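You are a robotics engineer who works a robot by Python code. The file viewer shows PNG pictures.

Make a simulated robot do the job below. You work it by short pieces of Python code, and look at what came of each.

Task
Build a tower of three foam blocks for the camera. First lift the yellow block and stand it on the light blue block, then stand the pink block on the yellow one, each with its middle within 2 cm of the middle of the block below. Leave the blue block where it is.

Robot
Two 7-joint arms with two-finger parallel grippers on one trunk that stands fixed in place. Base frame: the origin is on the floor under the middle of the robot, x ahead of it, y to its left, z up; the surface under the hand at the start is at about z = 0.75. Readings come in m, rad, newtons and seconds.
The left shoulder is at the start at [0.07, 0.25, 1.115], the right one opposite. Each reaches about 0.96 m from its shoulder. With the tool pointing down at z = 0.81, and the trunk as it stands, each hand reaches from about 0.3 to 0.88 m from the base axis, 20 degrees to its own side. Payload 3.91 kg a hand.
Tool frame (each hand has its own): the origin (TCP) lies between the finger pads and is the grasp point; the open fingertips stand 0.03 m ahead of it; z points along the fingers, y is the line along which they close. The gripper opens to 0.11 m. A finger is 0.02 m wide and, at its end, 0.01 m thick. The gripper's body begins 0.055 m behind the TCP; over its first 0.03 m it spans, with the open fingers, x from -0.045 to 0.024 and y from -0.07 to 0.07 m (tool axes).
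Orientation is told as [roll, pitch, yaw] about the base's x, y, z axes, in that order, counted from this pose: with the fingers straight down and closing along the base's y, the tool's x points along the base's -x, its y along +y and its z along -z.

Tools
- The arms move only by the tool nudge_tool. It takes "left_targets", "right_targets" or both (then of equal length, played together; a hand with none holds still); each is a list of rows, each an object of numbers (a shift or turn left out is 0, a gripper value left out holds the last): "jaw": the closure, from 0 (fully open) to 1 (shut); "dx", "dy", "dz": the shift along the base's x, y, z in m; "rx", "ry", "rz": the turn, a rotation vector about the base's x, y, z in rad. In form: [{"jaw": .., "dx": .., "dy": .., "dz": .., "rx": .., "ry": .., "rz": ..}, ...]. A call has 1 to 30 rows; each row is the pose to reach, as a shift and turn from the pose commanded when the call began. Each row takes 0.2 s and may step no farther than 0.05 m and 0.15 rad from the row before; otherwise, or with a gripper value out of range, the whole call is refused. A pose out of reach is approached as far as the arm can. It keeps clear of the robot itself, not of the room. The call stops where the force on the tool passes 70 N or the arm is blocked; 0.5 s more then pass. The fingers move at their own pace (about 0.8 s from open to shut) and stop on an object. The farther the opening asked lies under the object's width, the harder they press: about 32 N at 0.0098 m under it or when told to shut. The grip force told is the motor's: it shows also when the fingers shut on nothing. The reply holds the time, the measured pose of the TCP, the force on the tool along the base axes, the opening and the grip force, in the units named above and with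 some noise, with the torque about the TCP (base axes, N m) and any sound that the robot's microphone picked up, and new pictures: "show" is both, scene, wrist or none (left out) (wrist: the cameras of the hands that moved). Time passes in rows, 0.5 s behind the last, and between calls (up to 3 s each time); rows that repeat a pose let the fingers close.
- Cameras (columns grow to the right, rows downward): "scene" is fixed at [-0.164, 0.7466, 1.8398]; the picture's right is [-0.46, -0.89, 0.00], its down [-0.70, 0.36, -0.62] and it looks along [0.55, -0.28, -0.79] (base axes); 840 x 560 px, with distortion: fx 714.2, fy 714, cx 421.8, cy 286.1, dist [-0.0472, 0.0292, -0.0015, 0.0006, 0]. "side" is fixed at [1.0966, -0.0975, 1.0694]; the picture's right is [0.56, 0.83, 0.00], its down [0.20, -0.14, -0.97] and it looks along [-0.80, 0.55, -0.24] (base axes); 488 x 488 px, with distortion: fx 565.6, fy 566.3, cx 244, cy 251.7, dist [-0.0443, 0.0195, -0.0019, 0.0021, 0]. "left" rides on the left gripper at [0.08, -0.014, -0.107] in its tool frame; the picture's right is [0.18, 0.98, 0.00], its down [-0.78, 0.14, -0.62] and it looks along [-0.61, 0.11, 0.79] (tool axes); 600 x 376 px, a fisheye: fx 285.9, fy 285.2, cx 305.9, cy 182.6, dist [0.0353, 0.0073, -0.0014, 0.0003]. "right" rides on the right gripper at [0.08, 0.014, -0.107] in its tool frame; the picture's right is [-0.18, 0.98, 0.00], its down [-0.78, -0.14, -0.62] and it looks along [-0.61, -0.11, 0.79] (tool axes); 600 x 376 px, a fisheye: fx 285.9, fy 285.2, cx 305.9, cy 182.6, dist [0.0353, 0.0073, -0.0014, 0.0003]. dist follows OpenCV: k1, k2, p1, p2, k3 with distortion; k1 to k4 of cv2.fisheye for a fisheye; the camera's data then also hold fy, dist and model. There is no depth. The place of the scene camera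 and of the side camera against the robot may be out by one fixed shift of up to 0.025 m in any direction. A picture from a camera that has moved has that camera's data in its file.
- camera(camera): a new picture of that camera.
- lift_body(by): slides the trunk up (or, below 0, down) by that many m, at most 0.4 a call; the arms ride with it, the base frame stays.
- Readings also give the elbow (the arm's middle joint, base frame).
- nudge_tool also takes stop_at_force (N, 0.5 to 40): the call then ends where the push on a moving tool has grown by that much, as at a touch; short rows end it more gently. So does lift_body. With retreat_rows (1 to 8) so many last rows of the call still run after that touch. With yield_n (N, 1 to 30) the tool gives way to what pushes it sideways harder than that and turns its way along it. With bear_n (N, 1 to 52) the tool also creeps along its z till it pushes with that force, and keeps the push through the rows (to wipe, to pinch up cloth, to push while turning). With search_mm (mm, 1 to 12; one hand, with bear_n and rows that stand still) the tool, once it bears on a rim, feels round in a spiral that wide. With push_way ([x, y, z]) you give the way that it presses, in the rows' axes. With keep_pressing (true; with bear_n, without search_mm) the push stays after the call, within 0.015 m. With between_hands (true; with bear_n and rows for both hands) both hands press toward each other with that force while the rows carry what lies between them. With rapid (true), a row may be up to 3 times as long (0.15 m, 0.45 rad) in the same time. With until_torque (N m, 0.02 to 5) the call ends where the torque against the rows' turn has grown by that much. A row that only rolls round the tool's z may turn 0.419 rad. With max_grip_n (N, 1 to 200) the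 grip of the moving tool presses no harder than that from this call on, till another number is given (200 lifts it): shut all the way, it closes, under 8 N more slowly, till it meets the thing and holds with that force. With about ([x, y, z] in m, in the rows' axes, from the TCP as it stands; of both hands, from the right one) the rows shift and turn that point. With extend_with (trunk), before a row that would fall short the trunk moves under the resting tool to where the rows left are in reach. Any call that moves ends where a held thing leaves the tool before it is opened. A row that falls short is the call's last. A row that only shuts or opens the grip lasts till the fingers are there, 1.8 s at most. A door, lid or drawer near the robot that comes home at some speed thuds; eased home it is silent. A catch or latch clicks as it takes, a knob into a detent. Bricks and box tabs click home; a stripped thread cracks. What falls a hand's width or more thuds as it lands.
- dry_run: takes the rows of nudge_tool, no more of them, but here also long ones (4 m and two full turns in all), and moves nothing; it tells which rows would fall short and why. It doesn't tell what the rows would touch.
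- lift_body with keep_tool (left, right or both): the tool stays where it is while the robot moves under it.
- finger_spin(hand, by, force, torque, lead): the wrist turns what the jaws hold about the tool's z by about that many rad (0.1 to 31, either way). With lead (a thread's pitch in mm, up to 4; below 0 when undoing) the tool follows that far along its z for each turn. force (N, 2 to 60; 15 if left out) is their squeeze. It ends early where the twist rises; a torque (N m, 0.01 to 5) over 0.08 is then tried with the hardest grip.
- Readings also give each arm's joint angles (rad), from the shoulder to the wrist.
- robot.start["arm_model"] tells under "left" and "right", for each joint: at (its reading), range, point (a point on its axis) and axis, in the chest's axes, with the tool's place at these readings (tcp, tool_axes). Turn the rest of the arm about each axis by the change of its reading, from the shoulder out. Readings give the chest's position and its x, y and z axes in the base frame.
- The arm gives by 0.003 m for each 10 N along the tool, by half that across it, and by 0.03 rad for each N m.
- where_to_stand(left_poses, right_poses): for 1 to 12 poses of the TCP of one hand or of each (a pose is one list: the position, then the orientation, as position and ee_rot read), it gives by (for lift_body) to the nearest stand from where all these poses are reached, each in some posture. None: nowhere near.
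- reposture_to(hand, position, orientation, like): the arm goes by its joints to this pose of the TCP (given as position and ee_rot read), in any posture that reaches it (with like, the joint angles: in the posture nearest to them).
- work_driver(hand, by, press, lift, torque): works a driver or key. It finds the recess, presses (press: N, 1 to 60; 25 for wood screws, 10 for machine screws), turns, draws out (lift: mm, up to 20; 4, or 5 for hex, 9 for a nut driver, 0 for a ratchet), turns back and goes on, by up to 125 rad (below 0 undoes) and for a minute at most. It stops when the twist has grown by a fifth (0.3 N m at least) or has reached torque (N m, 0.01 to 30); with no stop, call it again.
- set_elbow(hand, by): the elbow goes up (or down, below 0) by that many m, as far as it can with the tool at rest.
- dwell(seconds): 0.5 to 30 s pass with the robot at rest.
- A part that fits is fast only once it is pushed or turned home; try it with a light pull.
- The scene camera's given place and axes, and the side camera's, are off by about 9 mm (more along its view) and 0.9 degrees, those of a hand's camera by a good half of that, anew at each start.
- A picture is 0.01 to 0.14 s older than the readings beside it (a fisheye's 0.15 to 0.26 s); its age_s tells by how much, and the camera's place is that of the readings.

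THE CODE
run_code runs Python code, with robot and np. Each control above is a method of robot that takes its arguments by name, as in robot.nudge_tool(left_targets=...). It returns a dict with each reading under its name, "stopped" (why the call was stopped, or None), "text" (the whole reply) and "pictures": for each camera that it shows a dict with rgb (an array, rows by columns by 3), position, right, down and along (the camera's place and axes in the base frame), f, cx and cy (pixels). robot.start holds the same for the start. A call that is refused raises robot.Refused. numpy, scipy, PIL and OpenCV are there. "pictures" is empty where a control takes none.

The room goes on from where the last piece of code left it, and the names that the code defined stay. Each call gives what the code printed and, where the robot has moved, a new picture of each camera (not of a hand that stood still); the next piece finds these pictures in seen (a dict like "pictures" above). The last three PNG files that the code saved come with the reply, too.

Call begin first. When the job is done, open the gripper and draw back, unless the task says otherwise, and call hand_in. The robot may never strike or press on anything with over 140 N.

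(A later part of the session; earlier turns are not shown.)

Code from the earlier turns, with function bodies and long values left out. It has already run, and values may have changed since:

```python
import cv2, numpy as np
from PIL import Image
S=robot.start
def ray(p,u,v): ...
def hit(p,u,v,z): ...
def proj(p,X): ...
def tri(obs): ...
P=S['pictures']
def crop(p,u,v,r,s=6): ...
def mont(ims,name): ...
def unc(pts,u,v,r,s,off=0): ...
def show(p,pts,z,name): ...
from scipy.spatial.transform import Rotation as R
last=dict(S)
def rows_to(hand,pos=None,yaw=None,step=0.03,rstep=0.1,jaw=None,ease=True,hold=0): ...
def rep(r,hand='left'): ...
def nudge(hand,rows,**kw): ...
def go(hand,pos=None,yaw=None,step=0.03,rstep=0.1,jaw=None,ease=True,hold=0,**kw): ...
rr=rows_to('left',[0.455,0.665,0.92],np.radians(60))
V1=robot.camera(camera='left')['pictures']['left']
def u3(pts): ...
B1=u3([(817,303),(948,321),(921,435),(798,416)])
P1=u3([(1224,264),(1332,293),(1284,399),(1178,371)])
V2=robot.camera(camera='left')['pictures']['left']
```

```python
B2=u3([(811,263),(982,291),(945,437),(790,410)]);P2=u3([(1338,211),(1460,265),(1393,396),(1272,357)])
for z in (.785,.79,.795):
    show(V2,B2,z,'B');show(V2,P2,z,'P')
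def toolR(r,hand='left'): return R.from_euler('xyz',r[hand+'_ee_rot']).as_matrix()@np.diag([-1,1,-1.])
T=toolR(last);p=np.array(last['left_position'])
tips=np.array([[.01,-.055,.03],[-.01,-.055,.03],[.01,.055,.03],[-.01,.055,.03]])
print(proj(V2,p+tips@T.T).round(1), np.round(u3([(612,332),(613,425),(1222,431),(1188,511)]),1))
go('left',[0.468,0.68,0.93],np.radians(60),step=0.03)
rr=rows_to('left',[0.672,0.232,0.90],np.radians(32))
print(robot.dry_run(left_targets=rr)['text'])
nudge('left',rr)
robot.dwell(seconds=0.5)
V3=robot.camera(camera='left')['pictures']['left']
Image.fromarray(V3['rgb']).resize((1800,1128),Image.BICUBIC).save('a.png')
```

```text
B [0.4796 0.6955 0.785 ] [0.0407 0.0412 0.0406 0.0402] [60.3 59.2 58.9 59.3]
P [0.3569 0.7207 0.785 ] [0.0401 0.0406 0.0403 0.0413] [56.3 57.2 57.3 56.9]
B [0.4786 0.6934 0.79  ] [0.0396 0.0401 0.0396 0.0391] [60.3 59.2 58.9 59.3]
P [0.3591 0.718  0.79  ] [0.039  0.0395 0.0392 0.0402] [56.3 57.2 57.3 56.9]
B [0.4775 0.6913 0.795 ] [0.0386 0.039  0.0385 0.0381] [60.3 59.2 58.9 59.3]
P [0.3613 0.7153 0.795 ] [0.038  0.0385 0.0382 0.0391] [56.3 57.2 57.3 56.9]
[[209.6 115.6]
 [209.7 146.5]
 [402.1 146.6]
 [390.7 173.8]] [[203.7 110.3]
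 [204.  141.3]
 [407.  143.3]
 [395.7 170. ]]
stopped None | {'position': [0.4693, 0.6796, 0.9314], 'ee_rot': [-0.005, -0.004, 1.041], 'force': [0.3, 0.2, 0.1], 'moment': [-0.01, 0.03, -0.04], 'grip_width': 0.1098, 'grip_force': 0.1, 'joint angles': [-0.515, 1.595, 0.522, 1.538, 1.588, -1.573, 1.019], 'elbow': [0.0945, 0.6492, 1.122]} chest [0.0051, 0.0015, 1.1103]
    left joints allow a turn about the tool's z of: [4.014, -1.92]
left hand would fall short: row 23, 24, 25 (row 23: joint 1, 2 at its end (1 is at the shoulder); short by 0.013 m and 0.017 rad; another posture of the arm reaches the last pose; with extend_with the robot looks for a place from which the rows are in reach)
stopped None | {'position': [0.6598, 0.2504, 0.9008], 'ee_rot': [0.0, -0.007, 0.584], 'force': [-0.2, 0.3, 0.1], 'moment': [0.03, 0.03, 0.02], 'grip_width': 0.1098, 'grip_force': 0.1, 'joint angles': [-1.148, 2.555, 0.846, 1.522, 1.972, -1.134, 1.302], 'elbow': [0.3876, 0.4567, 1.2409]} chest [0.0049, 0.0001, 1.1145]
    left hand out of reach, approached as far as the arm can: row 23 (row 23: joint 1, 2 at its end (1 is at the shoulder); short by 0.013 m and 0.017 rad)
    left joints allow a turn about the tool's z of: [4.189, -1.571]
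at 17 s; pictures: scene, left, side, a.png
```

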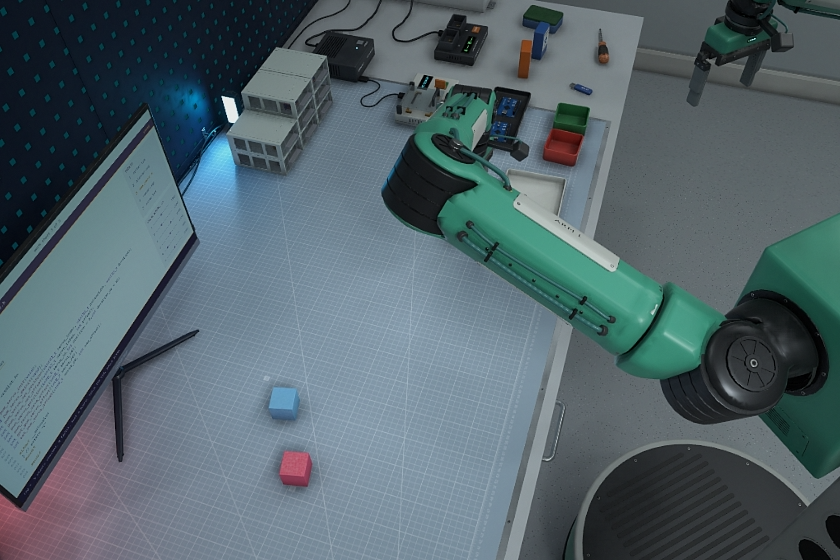

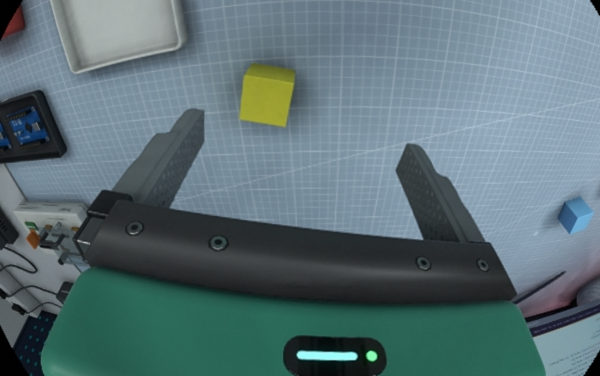

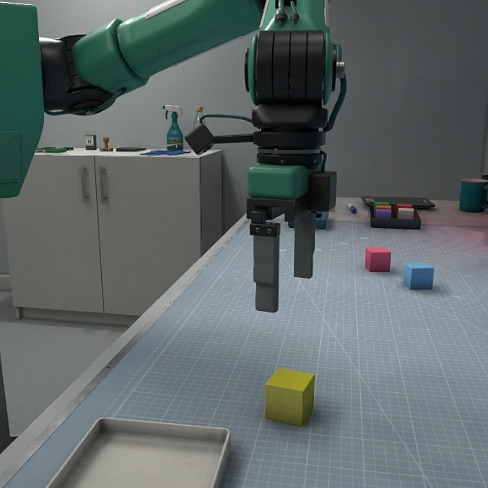

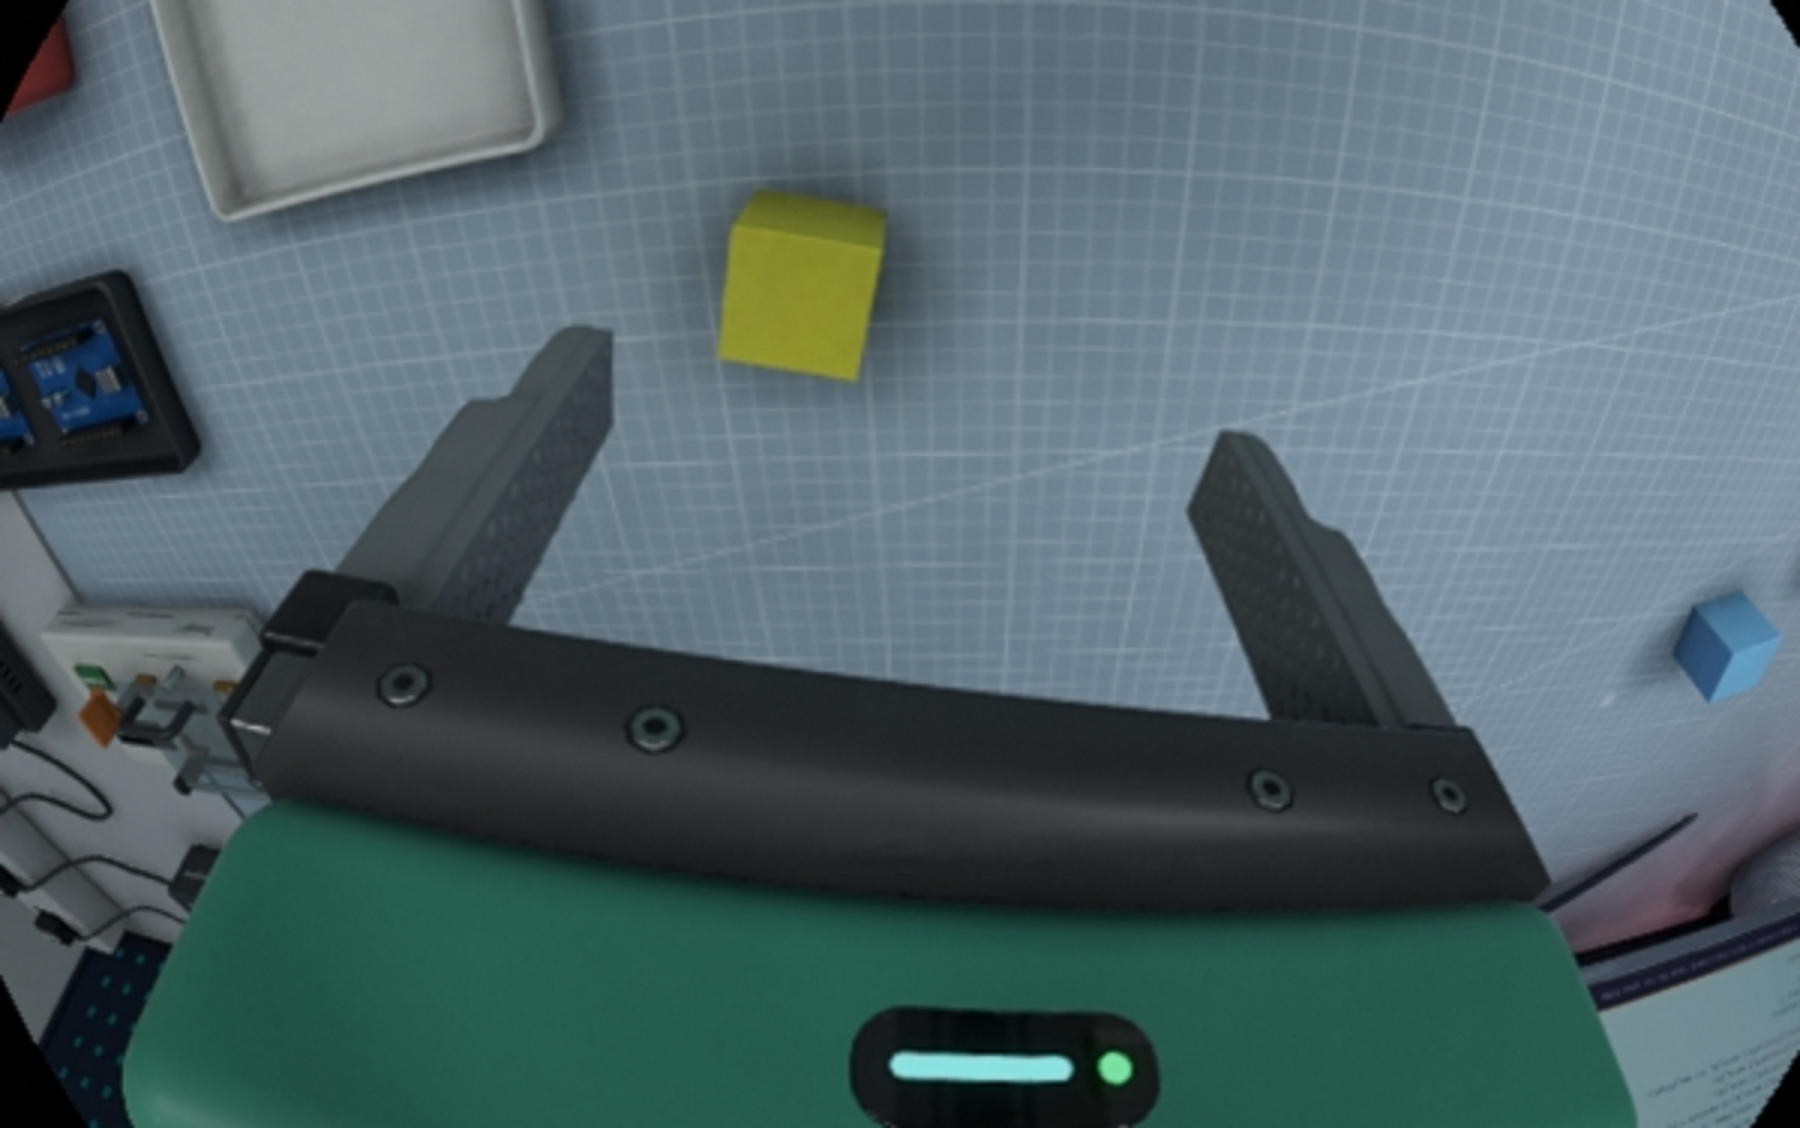

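```python
Y3=u3([(733,226),(883,249),(858,381),(719,358)])
for z in (.785,.79,.795): show(V3,Y3,z,'Y')
AM=S['arm_model']['left']
def fk(q,st=None):
    st=st or last
    Rm=np.eye(3);t=np.zeros(3);pts=[]
    for i in range(7):
        a=np.array(AM['axis'][i]);a=a/np.linalg.norm(a);p=np.array(AM['point'][i])
        pts.append(Rm@p+t)
        Ri=R.from_rotvec(a*(q[i]-AM['at'][i])).as_matrix()
        t=t+Rm@(p-Ri@p);Rm=Rm@Ri
    C=np.array(st['chest axes']).T;c=np.array(st['chest position'])
    return C@(Rm@np.array(AM['tcp'])+t)+c, C@Rm@np.array(AM['tool_axes']).T, np.array(pts)@C.T+c
q=np.array(last['left_joint angles']);print(fk(q))
from scipy.optimize import least_squares
lo,hi=np.array(AM['range']).T
def ik(pos,yaw,q0,w=1e-3):
    Rt=R.from_euler('z',yaw).as_matrix()@np.diag([-1,1,-1.])
    def f(q):
        p,Rm,_=fk(q);return np.r_[p-pos,0.3*R.from_matrix(Rm@Rt.T).as_rotvec(),w*(q-q0)]
    s=least_squares(f,np.clip(q0,lo+1e-3,hi-1e-3),bounds=(lo,hi));return s.x,np.linalg.norm(s.fun[:6])
rng=np.random.default_rng(0);sol=[]
for i in range(40):
    qq,e=ik(np.array([.68,.24,.785]),np.radians(32),rng.uniform(lo,hi))
    if e<1e-3: sol.append(qq)
sol.sort(key=lambda x:x[0])
for s in sol: print(s.round(2),fk(s)[2][3].round(2),np.minimum(s-lo,hi-s).min().round(2))
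print(robot.dry_run(left_targets=rows_to('left',[0.68,0.24,0.785],np.radians(32)))['text'])
```

```text
Y [0.6919 0.2328 0.785 ] [0.0411 0.0413 0.0414 0.0407] [32.9 32.4 32.1 32. ]
Y [0.6899 0.232  0.79  ] [0.0402 0.0404 0.0404 0.0398] [32.9 32.4 32.1 32. ]
Y [0.688  0.2312 0.795 ] [0.0393 0.0394 0.0395 0.0389] [32.9 32.4 32.1 32. ]
(array([0.65837463, 0.24867744, 0.9053251 ]), array([[-0.83465699, -0.55072069,  0.00892409],
       [-0.55072195,  0.83469847,  0.00413636],
       [-0.0097254 , -0.00145992, -0.9999807 ]]), array([[0.07130387, 0.17210009, 1.11509728],
       [0.07133215, 0.24770013, 1.11527913],
       [0.162593  , 0.31409841, 1.15627065],
       [0.38837449, 0.45638087, 1.24332462],
       [0.4840449 , 0.39760359, 1.20084483],
       [0.65664578, 0.24794209, 1.09532115],
       [0.65715035, 0.24817682, 1.04032228]]))
[ 0.73  0.21 -0.3   1.36  0.39 -2.01  0.83] [0.35 0.32 0.84] 0.0
[ 0.73  0.21 -0.3   1.36  0.39 -2.01  0.83] [0.35 0.32 0.84] 0.0
[ 0.73  0.21 -0.3   1.36  0.39 -2.01  0.83] [0.35 0.32 0.84] 0.0
[ 0.76  0.28 -0.41  1.36  0.52 -1.97  0.91] [0.35 0.35 0.85] 0.04
[ 0.8  -0.38  0.54  1.36  2.47  1.91 -3.  ] [0.35 0.11 0.87] 0.0
[ 0.86  0.44 -0.7   1.36  0.82 -1.84  1.08] [0.36 0.41 0.89] 0.16
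[ 0.9   0.47 -0.78  1.36 -2.26  1.81 -2.03] [0.36 0.42 0.9 ] 0.2
[ 0.94  0.51 -0.86  1.36  0.95 -1.76  1.15] [0.37 0.43 0.92] 0.24
[ 0.99  0.54 -0.95  1.36  1.02 -1.72  1.18] [0.37 0.44 0.93] 0.29
[ 1.17  0.61 -1.27  1.36 -1.9   1.55 -1.89] [0.38 0.46 0.99] 0.46
[ 1.29  0.63 -1.48  1.36  1.37 -1.44  1.28] [0.39 0.47 1.03] 0.56
[ 1.37  0.64 -1.61  1.36 -1.7   1.38 -1.85] [0.4  0.47 1.05] 0.63
[ 1.48  0.62 -1.8   1.36  1.56 -1.28  1.3 ] [0.41 0.47 1.08] 0.73
[ 1.54  0.61 -1.9   1.36 -1.52  1.23 -1.84] [0.41 0.46 1.1 ] 0.66
[ 1.55  0.61 -1.91  1.36 -1.51  1.22 -1.84] [0.41 0.46 1.1 ] 0.65
[ 1.68  0.55 -2.14  1.36  1.79 -1.09  1.28] [0.42 0.44 1.14] 0.42
[ 1.88  0.38 -2.57  1.36  2.18 -0.84  1.15] [0.43 0.38 1.21] 0.0
left hand would fall short: row 1, 2, 3, 4, 5, 6 (row 1: joint 1, 2 at its end (1 is at the shoulder); short by 0.006 m and 0.0 rad; another posture of the arm reaches the last pose; with extend_with the robot looks for a place from which the rows are in reach)
at 17 s; pictures: scene, side
```

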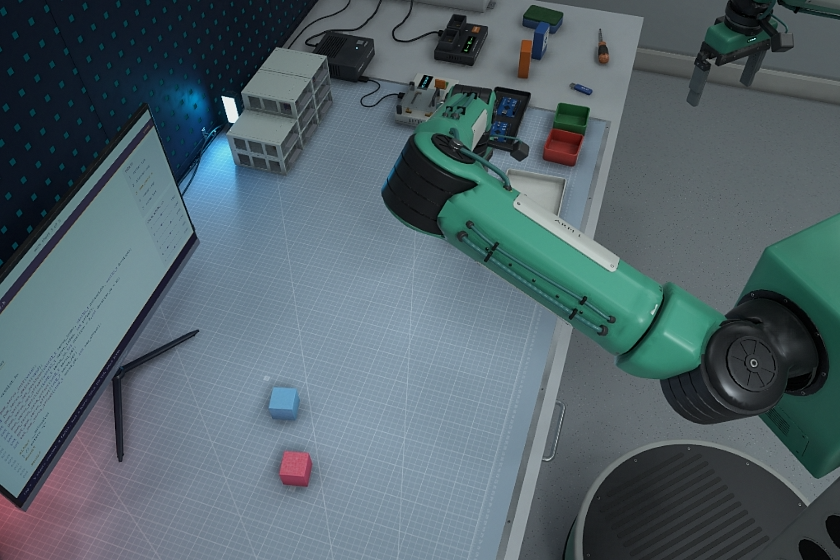

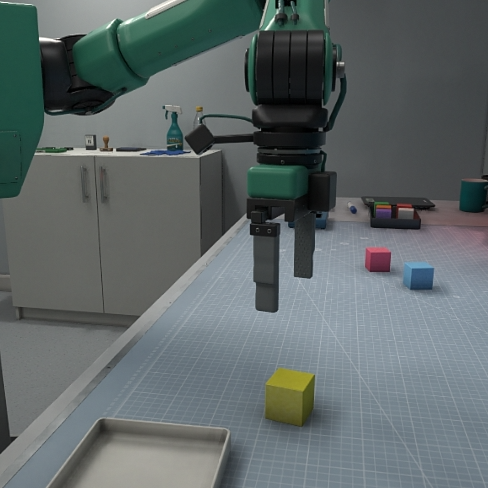

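```python
pos=np.array([0.46,0.66,0.98]);yaw=np.radians(45)
qa,e=ik(pos,yaw,np.array([-0.515, 1.595, 0.522, 1.538, 1.588, -1.573, 1.019]));print(qa.round(2),e,fk(qa)[2][3])
qb,e=ik(pos,yaw,np.array([1.5, 1.5, -1.5, 1.538, 1.588, -1.573, 1.019]));print(qb.round(2),e,fk(qb)[2][3])
for s in np.linspace(0,1,7):
    p,Rm,pts=fk(qa+(qb-qa)*s);print(p.round(3),Rm[:,2].round(2),pts[3].round(2))
print(robot.dry_run(left_targets=rows_to('left',pos,yaw))['text'])
```

```text
[-0.45  1.58  0.58  1.59  1.58 -1.7   0.81] 1.3632156195897873e-06 [0.09274303 0.64764349 1.12186912]
[ 1.57  1.57 -1.43  1.59  1.57 -1.71  0.81] 1.056357508654665e-06 [0.09313792 0.64765631 1.11893608]
[0.46 0.66 0.98] [ 0.  0. -1.] [0.09 0.65 1.12]
[0.459 0.661 0.98 ] [ 0. -0. -1.] [0.09 0.65 1.12]
[0.458 0.662 0.98 ] [ 0. -0. -1.] [0.09 0.65 1.12]
[0.458 0.662 0.979] [ 0. -0. -1.] [0.09 0.65 1.12]
[0.458 0.661 0.979] [ 0. -0. -1.] [0.09 0.65 1.12]
[0.459 0.661 0.979] [ 0. -0. -1.] [0.09 0.65 1.12]
[0.46 0.66 0.98] [ 0.  0. -1.] [0.09 0.65 1.12]
every row is in reach
at 17 s; pictures: scene, side
```

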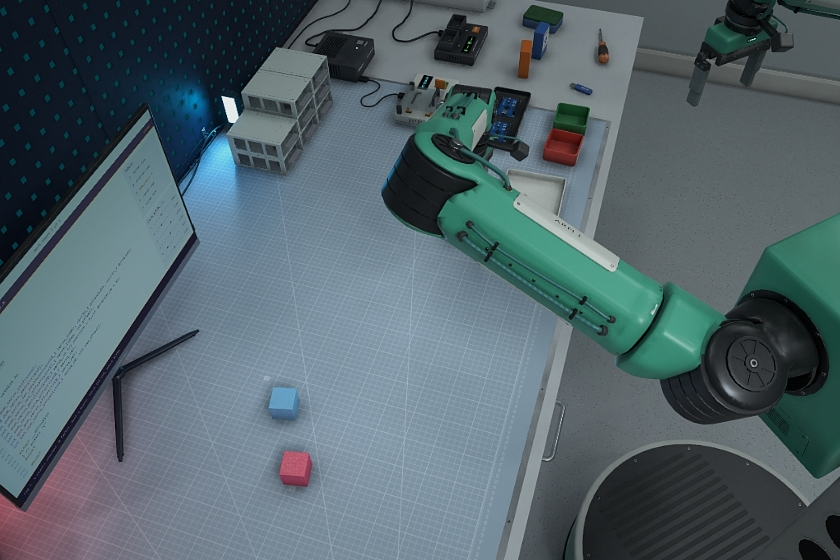

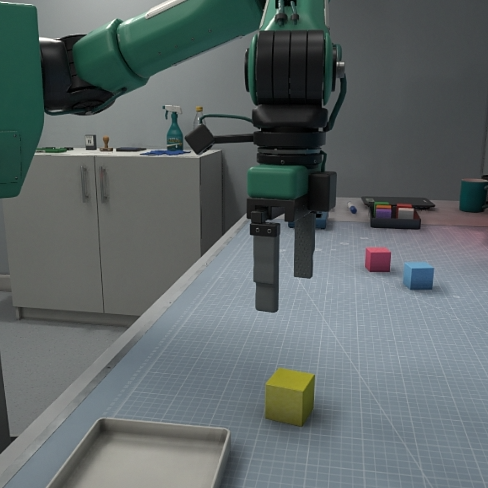

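```python
go('left',pos,yaw)
qn=np.array(last['left_joint angles'])
qb,e=ik(np.array(last['left_position']),yaw,np.r_[1.4,1.5,qn[0]+qn[2]-1.4,qn[3:]]);print(qb.round(2),e)
dev=max(np.linalg.norm(fk(qn+(qb-qn)*s)[0]-pos) for s in np.linspace(0,1,11));print('dev',dev)
if dev<0.06:
    r=robot.reposture_to(hand='left',position=[float(x) for x in pos],orientation=[0,0,float(yaw)],like=[float(x) for x in qb]);last.update(r);rep(r)
    print(robot.dry_run(left_targets=rows_to('left',[0.685,0.23,0.88],np.radians(32)))['text'])
```

```text
stopped None | {'position': [0.4601, 0.6591, 0.9804], 'ee_rot': [0.003, 0.004, 0.776], 'force': [0.0, -0.3, -0.2], 'moment': [0.0, 0.03, 0.03], 'grip_width': 0.1098, 'grip_force': 0.1, 'joint angles': [-0.367, 1.581, 0.504, 1.597, 1.583, -1.71, 0.808], 'elbow': [0.0927, 0.6496, 1.1191]} chest [0.0048, 0.0011, 1.1152]
    left joints allow a turn about the tool's z of: [3.665, -2.094]
[ 1.4   1.57 -1.26  1.59  1.57 -1.71  0.81] 1.721973751370862e-07
dev 0.004316361094762643
stopped None | {'position': [0.4597, 0.6602, 0.9804], 'ee_rot': [-0.003, 0.001, 0.784], 'force': [-0.2, -0.1, 0.1], 'moment': [0.0, -0.03, 0.01], 'grip_width': 0.1098, 'grip_force': 0.1, 'joint angles': [-0.353, 1.571, 0.51, 1.602, 1.576, -1.723, 0.817], 'elbow': [0.0901, 0.6499, 1.1179]} chest [0.0031, 0.0004, 1.1104]
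left hand would fall short: row 21, 22, 23, 24, 25 (row 21: joint 1, 2 at its end (1 is at the shoulder); short by 0.008 m and 0.0 rad; another posture of the arm reaches the last pose; with extend_with the robot looks for a place from which the rows are in reach)
at 28 s; pictures: scene, left, side
```

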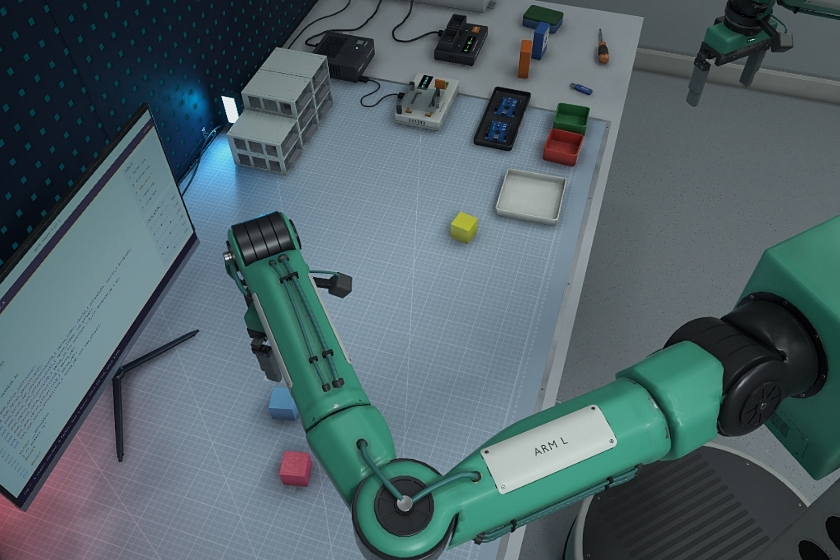

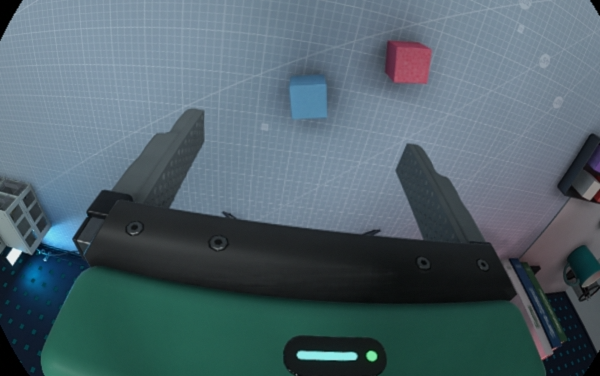

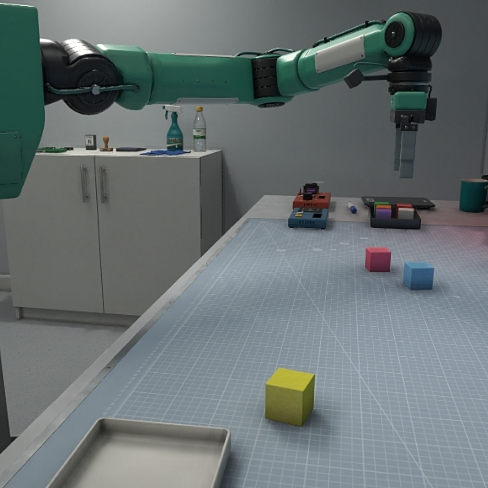

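```python
qn=np.array(last['left_joint angles'])
pos2=np.array([0.66,0.27,0.98]);yaw2=np.radians(32)
qb,e=ik(pos2,yaw2,np.array([1.55,0.62,-1.5,1.5,1.5,-1.7,1.3]));print(qb.round(2),e)
ok=True
for s in np.linspace(0,1,11):
    p,Rm,pts=fk(qn+(qb-qn)*s);print(p.round(3),Rm[:,2].round(2),pts[3].round(2))
    ok&=p[2]>0.88
print(ok)
```

```text
[ 1.58  0.74 -1.44  1.49  1.57 -1.71  1.3 ] 4.290537008167083e-07
[0.456 0.656 0.982] [ 0.  0. -1.] [0.09 0.65 1.11]
[0.451 0.654 0.949] [ 0.01 -0.08 -1.  ] [0.08 0.65 1.08]
[0.458 0.635 0.915] [ 0.   -0.17 -0.99] [0.09 0.64 1.05]
[0.478 0.603 0.887] [-0.   -0.24 -0.97] [0.11 0.64 1.02]
[0.506 0.559 0.868] [-0.02 -0.3  -0.95] [0.14 0.62 1.  ]
[0.539 0.508 0.862] [-0.04 -0.33 -0.94] [0.18 0.61 0.98]
[0.572 0.452 0.868] [-0.06 -0.34 -0.94] [0.23 0.59 0.98]
[0.602 0.397 0.885] [-0.07 -0.3  -0.95] [0.27 0.57 1.  ]
[0.626 0.345 0.911] [-0.07 -0.23 -0.97] [0.31 0.55 1.03]
[0.646 0.302 0.943] [-0.05 -0.13 -0.99] [0.35 0.53 1.07]
[0.66 0.27 0.98] [ 0.  0. -1.] [0.38 0.5  1.12]
False
at 28 s; pictures: none, as the robot has not moved
```

```python
go('left',[0.46,0.64,1.04],yaw)
qn=np.array(last['left_joint angles'])
pos2=np.array([0.64,0.33,1.03])
qb,e=ik(pos2,yaw2,np.array([1.6,0.8,-1.5,1.5,1.5,-1.8,1.2]));print(qb.round(2),e)
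zs=[fk(qn+(qb-qn)*s)[0][2] for s in np.linspace(0,1,11)];print(np.round(zs,3))
if min(zs)>0.89:
    try:
        r=robot.reposture_to(hand='left',position=[float(x) for x in pos2],orientation=[0,0,float(yaw2)],like=[float(x) for x in qb]);last.update(r);rep(r)
        print(robot.dry_run(left_targets=rows_to('left',[0.688,0.231,0.785],np.radians(32)))['text'])
    except robot.Refused as ex: print('refused',ex)
```

```text
stopped None | {'position': [0.4601, 0.6402, 1.0387], 'ee_rot': [-0.003, 0.001, 0.784], 'force': [0.1, 0.4, -0.8], 'moment': [0.01, -0.01, -0.02], 'grip_width': 0.1098, 'grip_force': 0.1, 'joint angles': [-0.29, 1.632, 0.539, 1.623, 1.642, -1.812, 0.871], 'elbow': [0.097, 0.6507, 1.139]} chest [0.0032, 0.0004, 1.1103]
    left joints allow a turn about the tool's z of: [3.84, -2.094]
[ 1.65  0.86 -1.41  1.52  1.61 -1.8   1.23] 5.04429161342934e-07
[1.041 1.011 0.981 0.954 0.936 0.927 0.93  0.944 0.966 0.995 1.03 ]
stopped None | {'position': [0.64, 0.3279, 1.0288], 'ee_rot': [0.001, 0.006, 0.558], 'force': [-0.1, -0.3, -0.2], 'moment': [0.02, -0.03, 0.01], 'grip_width': 0.1098, 'grip_force': 0.0, 'joint angles': [1.634, 0.859, -1.37, 1.534, 1.606, -1.82, 1.241], 'elbow': [0.3435, 0.5402, 1.1296]} chest [0.0045, -0.0006, 1.1102]
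every row is in reach
at 34 s; pictures: scene, left, side
```

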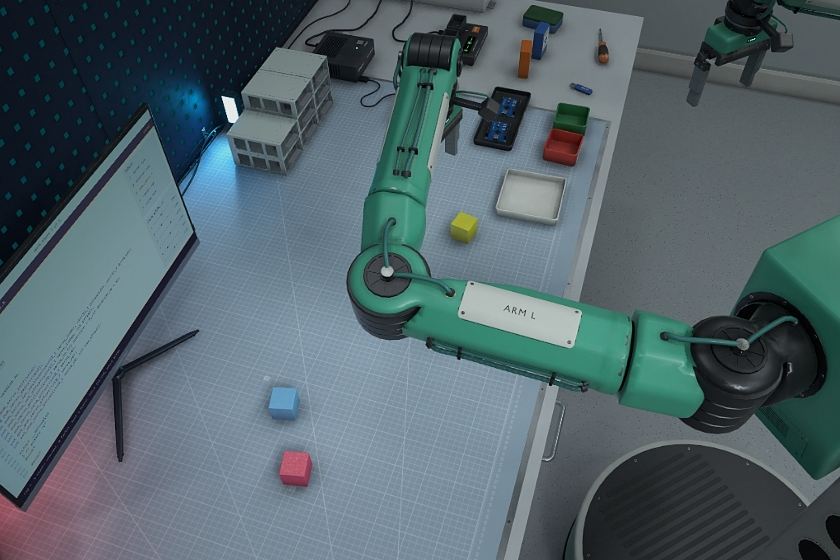

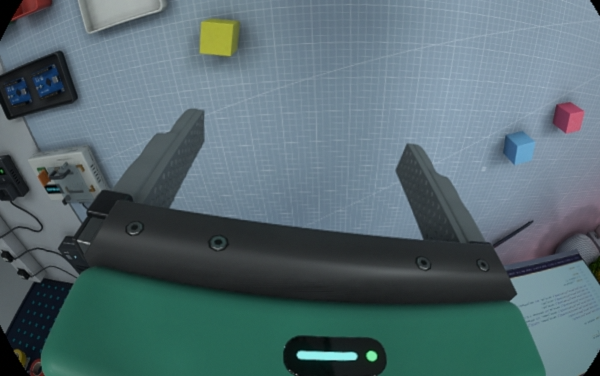

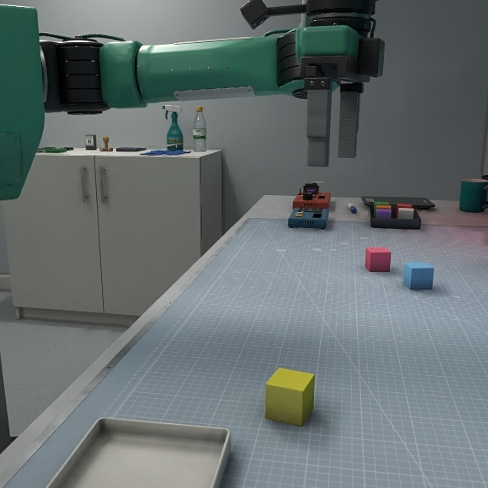

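```python
go('left',[0.689,0.232,0.845],np.radians(32.3),step=0.025)
r=robot.dwell(seconds=0.5);last.update(r)
V4=robot.camera(camera='left')['pictures']['left']
Image.fromarray(V4['rgb']).resize((1800,1128),Image.BICUBIC).save('a.png')
print(r['left_position'],r['left_ee_rot'])
```

```text
stopped None | {'position': [0.6886, 0.2347, 0.8463], 'ee_rot': [0.0, -0.003, 0.568], 'force': [0.0, -0.2, -0.1], 'moment': [0.0, 0.03, 0.06], 'grip_width': 0.1098, 'grip_force': 0.1, 'joint angles': [1.365, 0.63, -1.438, 1.386, 1.4, -1.546, 1.314], 'elbow': [0.3969, 0.4723, 1.0476]} chest [0.0046, -0.0006, 1.1153]
    left joints allow a turn about the tool's z of: [4.189, -1.745]
[0.6877, 0.2348, 0.8464] [0.0, -0.003, 0.568]
at 38 s; pictures: scene, left, side, a.png
```

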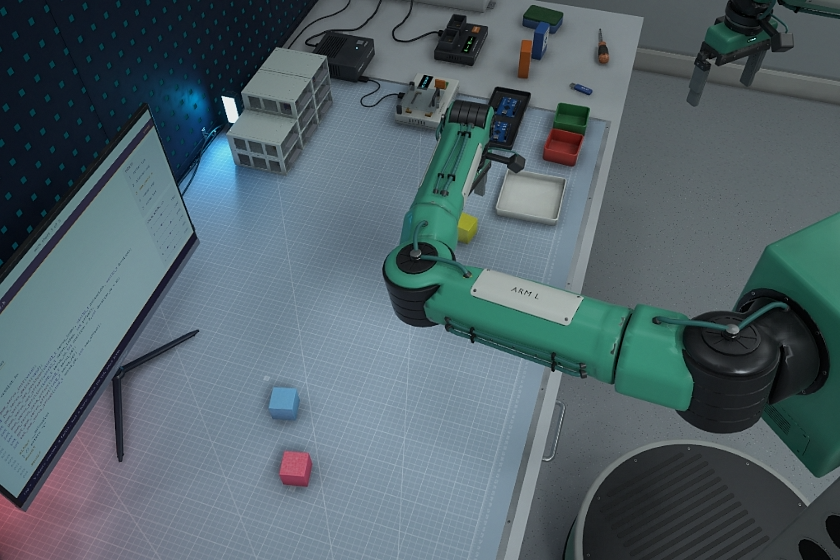

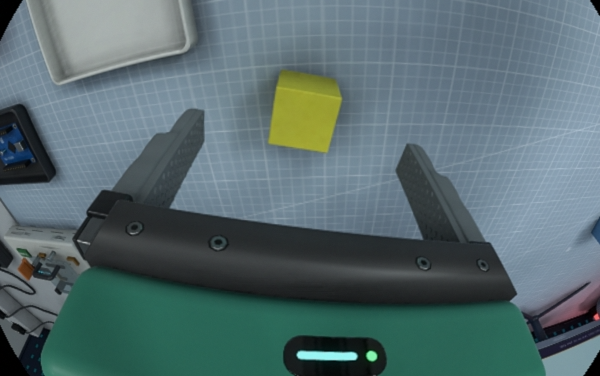

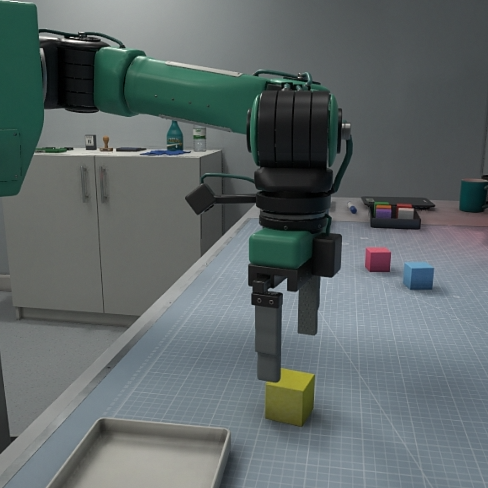

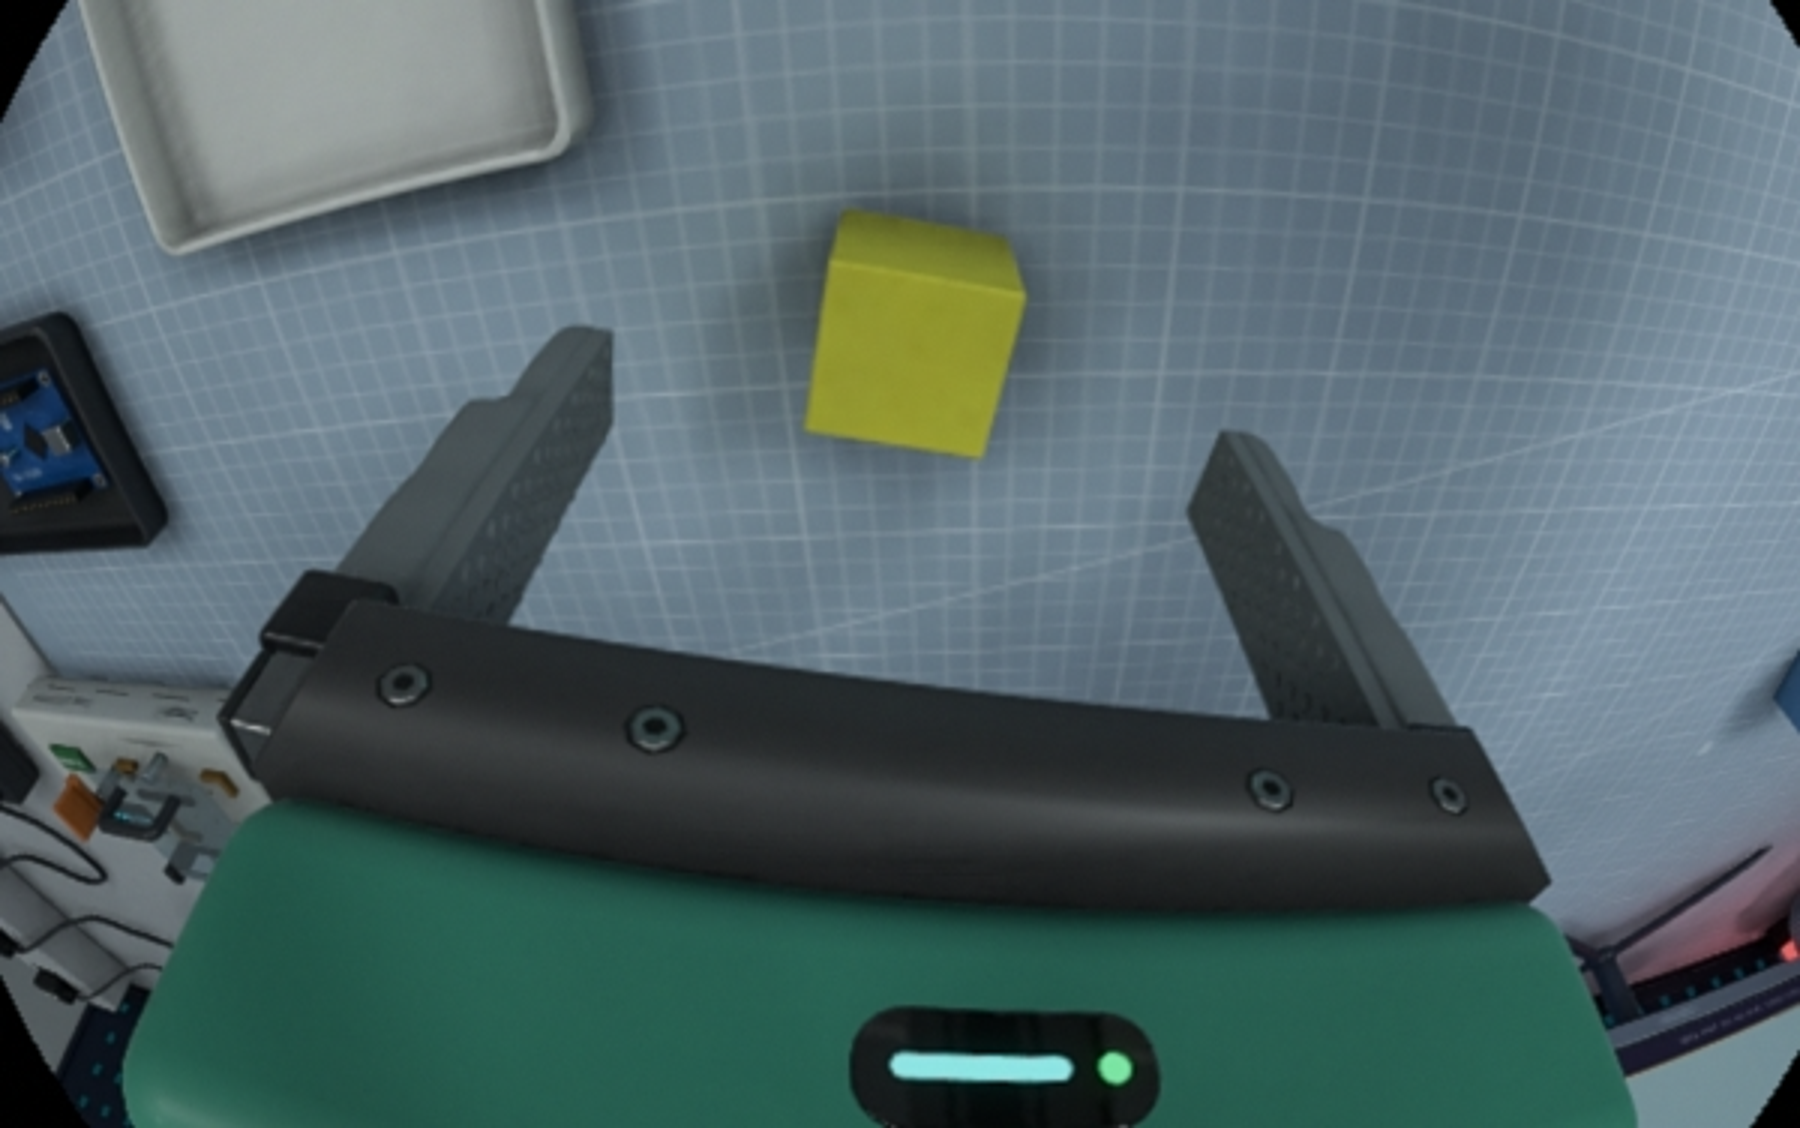

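```python
Y4=u3([(829,260),(1026,293),(983,459),(806,430)])
show(V4,Y4,.79,'Y4')
def corr(p,c):
    A=np.array([p['right'],p['down'],p['along']]).T
    A2=A@R.from_rotvec(c[3:6]).as_matrix();q=dict(p)
    q['position']=np.array(p['position'])+A@c[:3];q['right'],q['down'],q['along']=A2.T;return q
def corners(x,y,yaw,z,s):
    c,sn=np.cos(yaw),np.sin(yaw)
    return np.array([[x+c*a*s/2-sn*b*s/2,y+sn*a*s/2+c*b*s/2,z] for a,b in [(-1,-1),(-1,1),(1,1),(1,-1)]])
obs=[(V1,'B',B1,u3([(826,260),(942,279)])),(V1,'P',P1,u3([(1189,221),(1283,250)])),(V2,'B',B2,u3([(826,216),(972,241)])),(V2,'P',P2,u3([(1276,175)])),
     (V3,'Y',Y3,u3([(757,190),(887,211)])),(V4,'Y',Y4,u3([(843,209),(1009,238)]))]
camT=dict(V1,position=np.array([0.08,-0.014,-0.107]))
T=toolR(last);camT['right'],camT['down'],camT['along']=[T.T@np.array(V4[k]) for k in('right','down','along')]
camT['position']=T.T@(np.array(V4['position'])-np.array(last['left_position']));print(camT['position'])
tipuv=np.array(u3([(612,332),(613,425),(1222,431),(1188,511)]))
def res(x):
    c=x[:6];zt,s=x[6:8];blk=dict(Y=x[8:11],B=x[11:14],P=x[14:17]);out=[]
    for p,n,top,bot in obs:
        pc=corr(p,c)
        out+=list((proj(pc,corners(*blk[n],zt+s,s))-np.array(top)).ravel())
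        out+=list((proj(pc,corners(*blk[n],zt,s)[:len(bot)])-np.array(bot)).ravel())
    out+=list(0.7*(proj(corr(camT,c),tips)-tipuv).ravel())
    out+=list(c[:3]/0.004)+list(c[3:]/0.008)
    return np.array(out)
x0=np.r_[np.zeros(6),.75,.04,.69,.232,.56,.478,.693,1.04,.359,.718,1.0]
sol=least_squares(res,x0);X=sol.x;print(X.round(4),np.sqrt(np.mean(sol.fun**2)));print(sol.fun.round(1))
```

```text
Y4 [0.6884 0.2332 0.79  ] [0.0402 0.0409 0.0404 0.0402] [32.7 32.6 31.7 32.4]
[ 0.0788129  -0.01414965 -0.10853693]
[-1.8000e-03  5.0000e-04  7.6000e-03  3.5000e-03  1.0700e-02  4.7000e-03
  7.5210e-01  3.8500e-02  6.8940e-01  2.3450e-01  5.6440e-01  4.7830e-01
  6.9480e-01  1.0393e+00  3.6230e-01  7.1940e-01  1.0055e+00] 0.5582605566684891
[ 0.   0.  -0.   1.3  0.4  0.2  0.9  0.3  0.4  0.   0.1  0.2  0.3 -1.7
  0.   0.5 -0.5  0.2  0.2  0.2 -0.6 -0.   0.8  0.9 -0.4 -0.9 -0.2 -0.1
  0.1 -0.2 -0.4  0.3 -0.2 -0.5 -0.4 -0.2 -0.6  0.7  0.1 -0.2  0.5  0.
  0.3  0.3 -0.3 -0.7  0.5 -0.4 -0.  -0.1 -0.1 -0.6  0.6 -0.3  0.4 -0.6
 -0.1 -0.6  0.3  0.7 -0.2  0.9 -0.3 -0.2  0.   0.5  0.1 -0.  -1.1 -0.2
  0.3 -0.4  0.2  1.  -0.1 -1.  -0.7  0.5 -0.4  0.1  1.9  0.4  1.3  0.6]
at 38 s; pictures: none, as the robot has not moved
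```

```python
r=go('left',[0.6888,0.2340,0.788],np.radians(32.3),step=0.012,stop_at_force=6)
if r['stopped'] is None:
    r=nudge('left',[{'jaw':1.0}]*6,max_grip_n=12)
```

```text
stopped None | {'position': [0.6901, 0.2343, 0.7867], 'ee_rot': [0.002, -0.003, 0.559], 'force': [0.9, -0.5, 0.4], 'moment': [0.0, 0.02, 0.02], 'grip_width': 0.1098, 'grip_force': 0.0, 'joint angles': [1.283, 0.606, -1.452, 1.328, 1.347, -1.468, 1.281], 'elbow': [0.3992, 0.4609, 1.0221]} chest [0.0047, -0.0007, 1.1153]
    left joints allow a turn about the tool's z of: [4.189, -1.745]
stopped None | {'position': [0.6897, 0.2342, 0.7871], 'ee_rot': [-0.001, -0.006, 0.558], 'force': [0.3, 0.0, 0.5], 'mean force': [0.06, 0.03, 0.16], 'moment': [0.0, 0.01, -0.02], 'grip_width': 0.0396, 'grip_force': 9.9, 'joint angles': [1.279, 0.607, -1.445, 1.333, 1.342, -1.468, 1.283], 'elbow': [0.3941, 0.4636, 1.0183]} chest [0.0046, -0.0008, 1.1153]
    left joints allow a turn about the tool's z of: [4.189, -1.745]
at 48 s; pictures: scene, left, side
```

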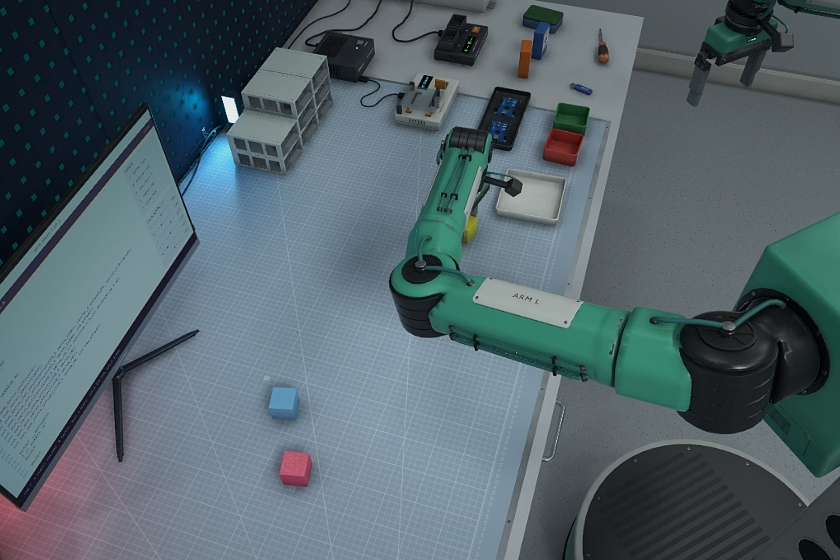

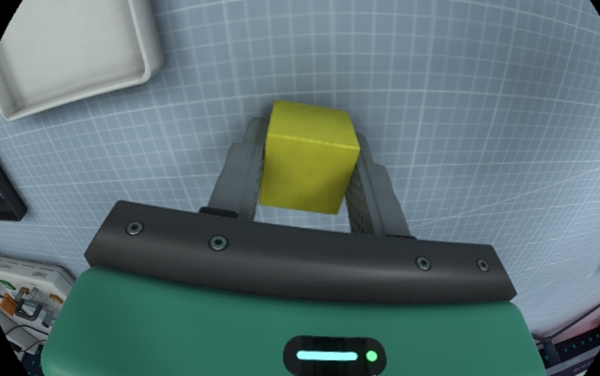

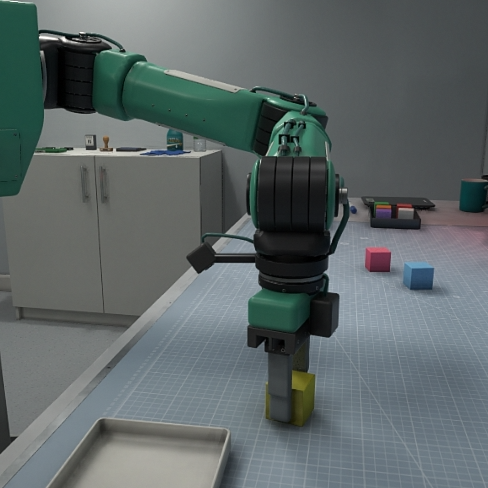

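```python
gY=np.array(last['left_position'])
go('left',[0.689,0.234,0.90],np.radians(32.3),step=0.02)
rr=rows_to('left',[0.478,0.694,0.89],np.radians(59.5),step=0.028)
print(len(rr),robot.dry_run(left_targets=rr)['text'])
print(robot.dry_run(left_targets=rr[:-1]+[dict(rr[-1],dz=rr[-1]['dz']-0.07)])['text'])
```

```text
stopped None | {'position': [0.69, 0.2333, 0.9011], 'ee_rot': [-0.002, 0.005, 0.566], 'force': [-0.3, -0.1, -0.6], 'moment': [-0.03, -0.03, 0.0], 'grip_width': 0.0396, 'grip_force': 9.7, 'joint angles': [1.415, 0.634, -1.389, 1.398, 1.435, -1.632, 1.314], 'elbow': [0.3988, 0.4702, 1.074]} chest [0.0053, 0.0003, 1.1206]
    left joints allow a turn about the tool's z of: [4.189, -1.745]
28 every row is in reach
every row is in reach
at 50 s; pictures: scene, left, side
```

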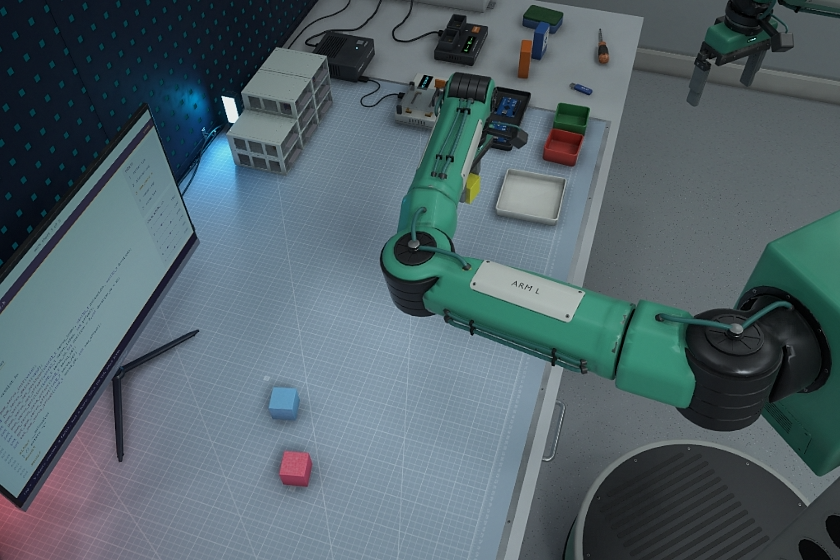

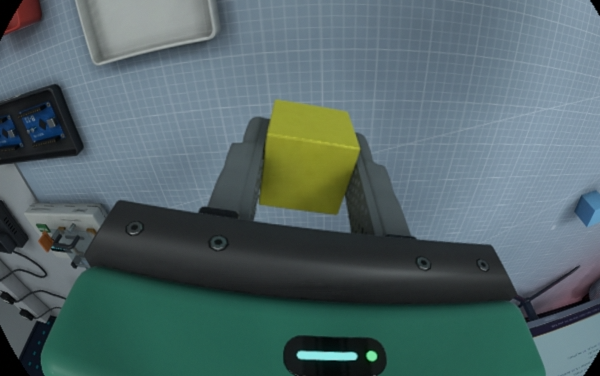

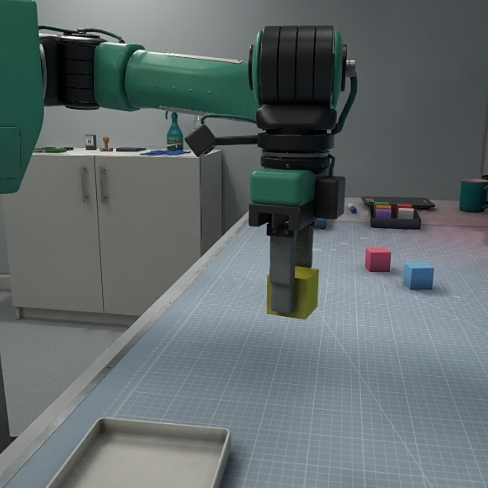

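```python
r=nudge('left',rr)
if r['stopped'] is None:
    go('left',[0.4785,0.6945,0.848],np.radians(59.5),step=0.012)
    r=robot.dwell(seconds=0.5);last.update(r)
    V5=robot.camera(camera='left')['pictures']['left'];sd=robot.camera(camera='side')['pictures']['side']
    im=V5['rgb'].copy();im=cv2.resize(im,None,fx=3,fy=3,interpolation=cv2.INTER_CUBIC)
    for zz in (X[6],X[6]+X[7]):
        for u,v in proj(corr(V5,X[:6]),corners(*X[11:14],zz,X[7])): cv2.circle(im,(int(u*3+1),int(v*3+1)),4,(255,0,0),-1)
    Image.fromarray(im[100:750,600:1300]).save('a.png');crop(sd,415,255,50,8).save('b.png')
```

```text
stopped None | {'position': [0.4775, 0.6942, 0.8898], 'ee_rot': [0.005, -0.002, 1.041], 'force': [0.3, -0.1, 1.1], 'moment': [-0.05, 0.01, 0.0], 'grip_width': 0.0396, 'grip_force': 10.2, 'joint angles': [1.196, 1.52, -1.279, 1.461, 1.557, -1.489, 0.977], 'elbow': [0.1052, 0.6475, 1.1118]} chest [0.0035, 0.0026, 1.1226]
    left joints allow a turn about the tool's z of: [3.84, -1.92]
stopped None | {'position': [0.4779, 0.6932, 0.8479], 'ee_rot': [0.0, 0.0, 1.033], 'force': [0.8, 0.0, -1.8], 'moment': [0.04, 0.01, 0.01], 'grip_width': 0.0396, 'grip_force': 9.6, 'joint angles': [1.127, 1.504, -1.311, 1.44, 1.566, -1.384, 0.963], 'elbow': [0.1142, 0.6475, 1.1082]} chest [0.0036, 0.0027, 1.1226]
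    left joints allow a turn about the tool's z of: [3.84, -1.92]
at 60 s; pictures: scene, left, side, a.png, b.png
```

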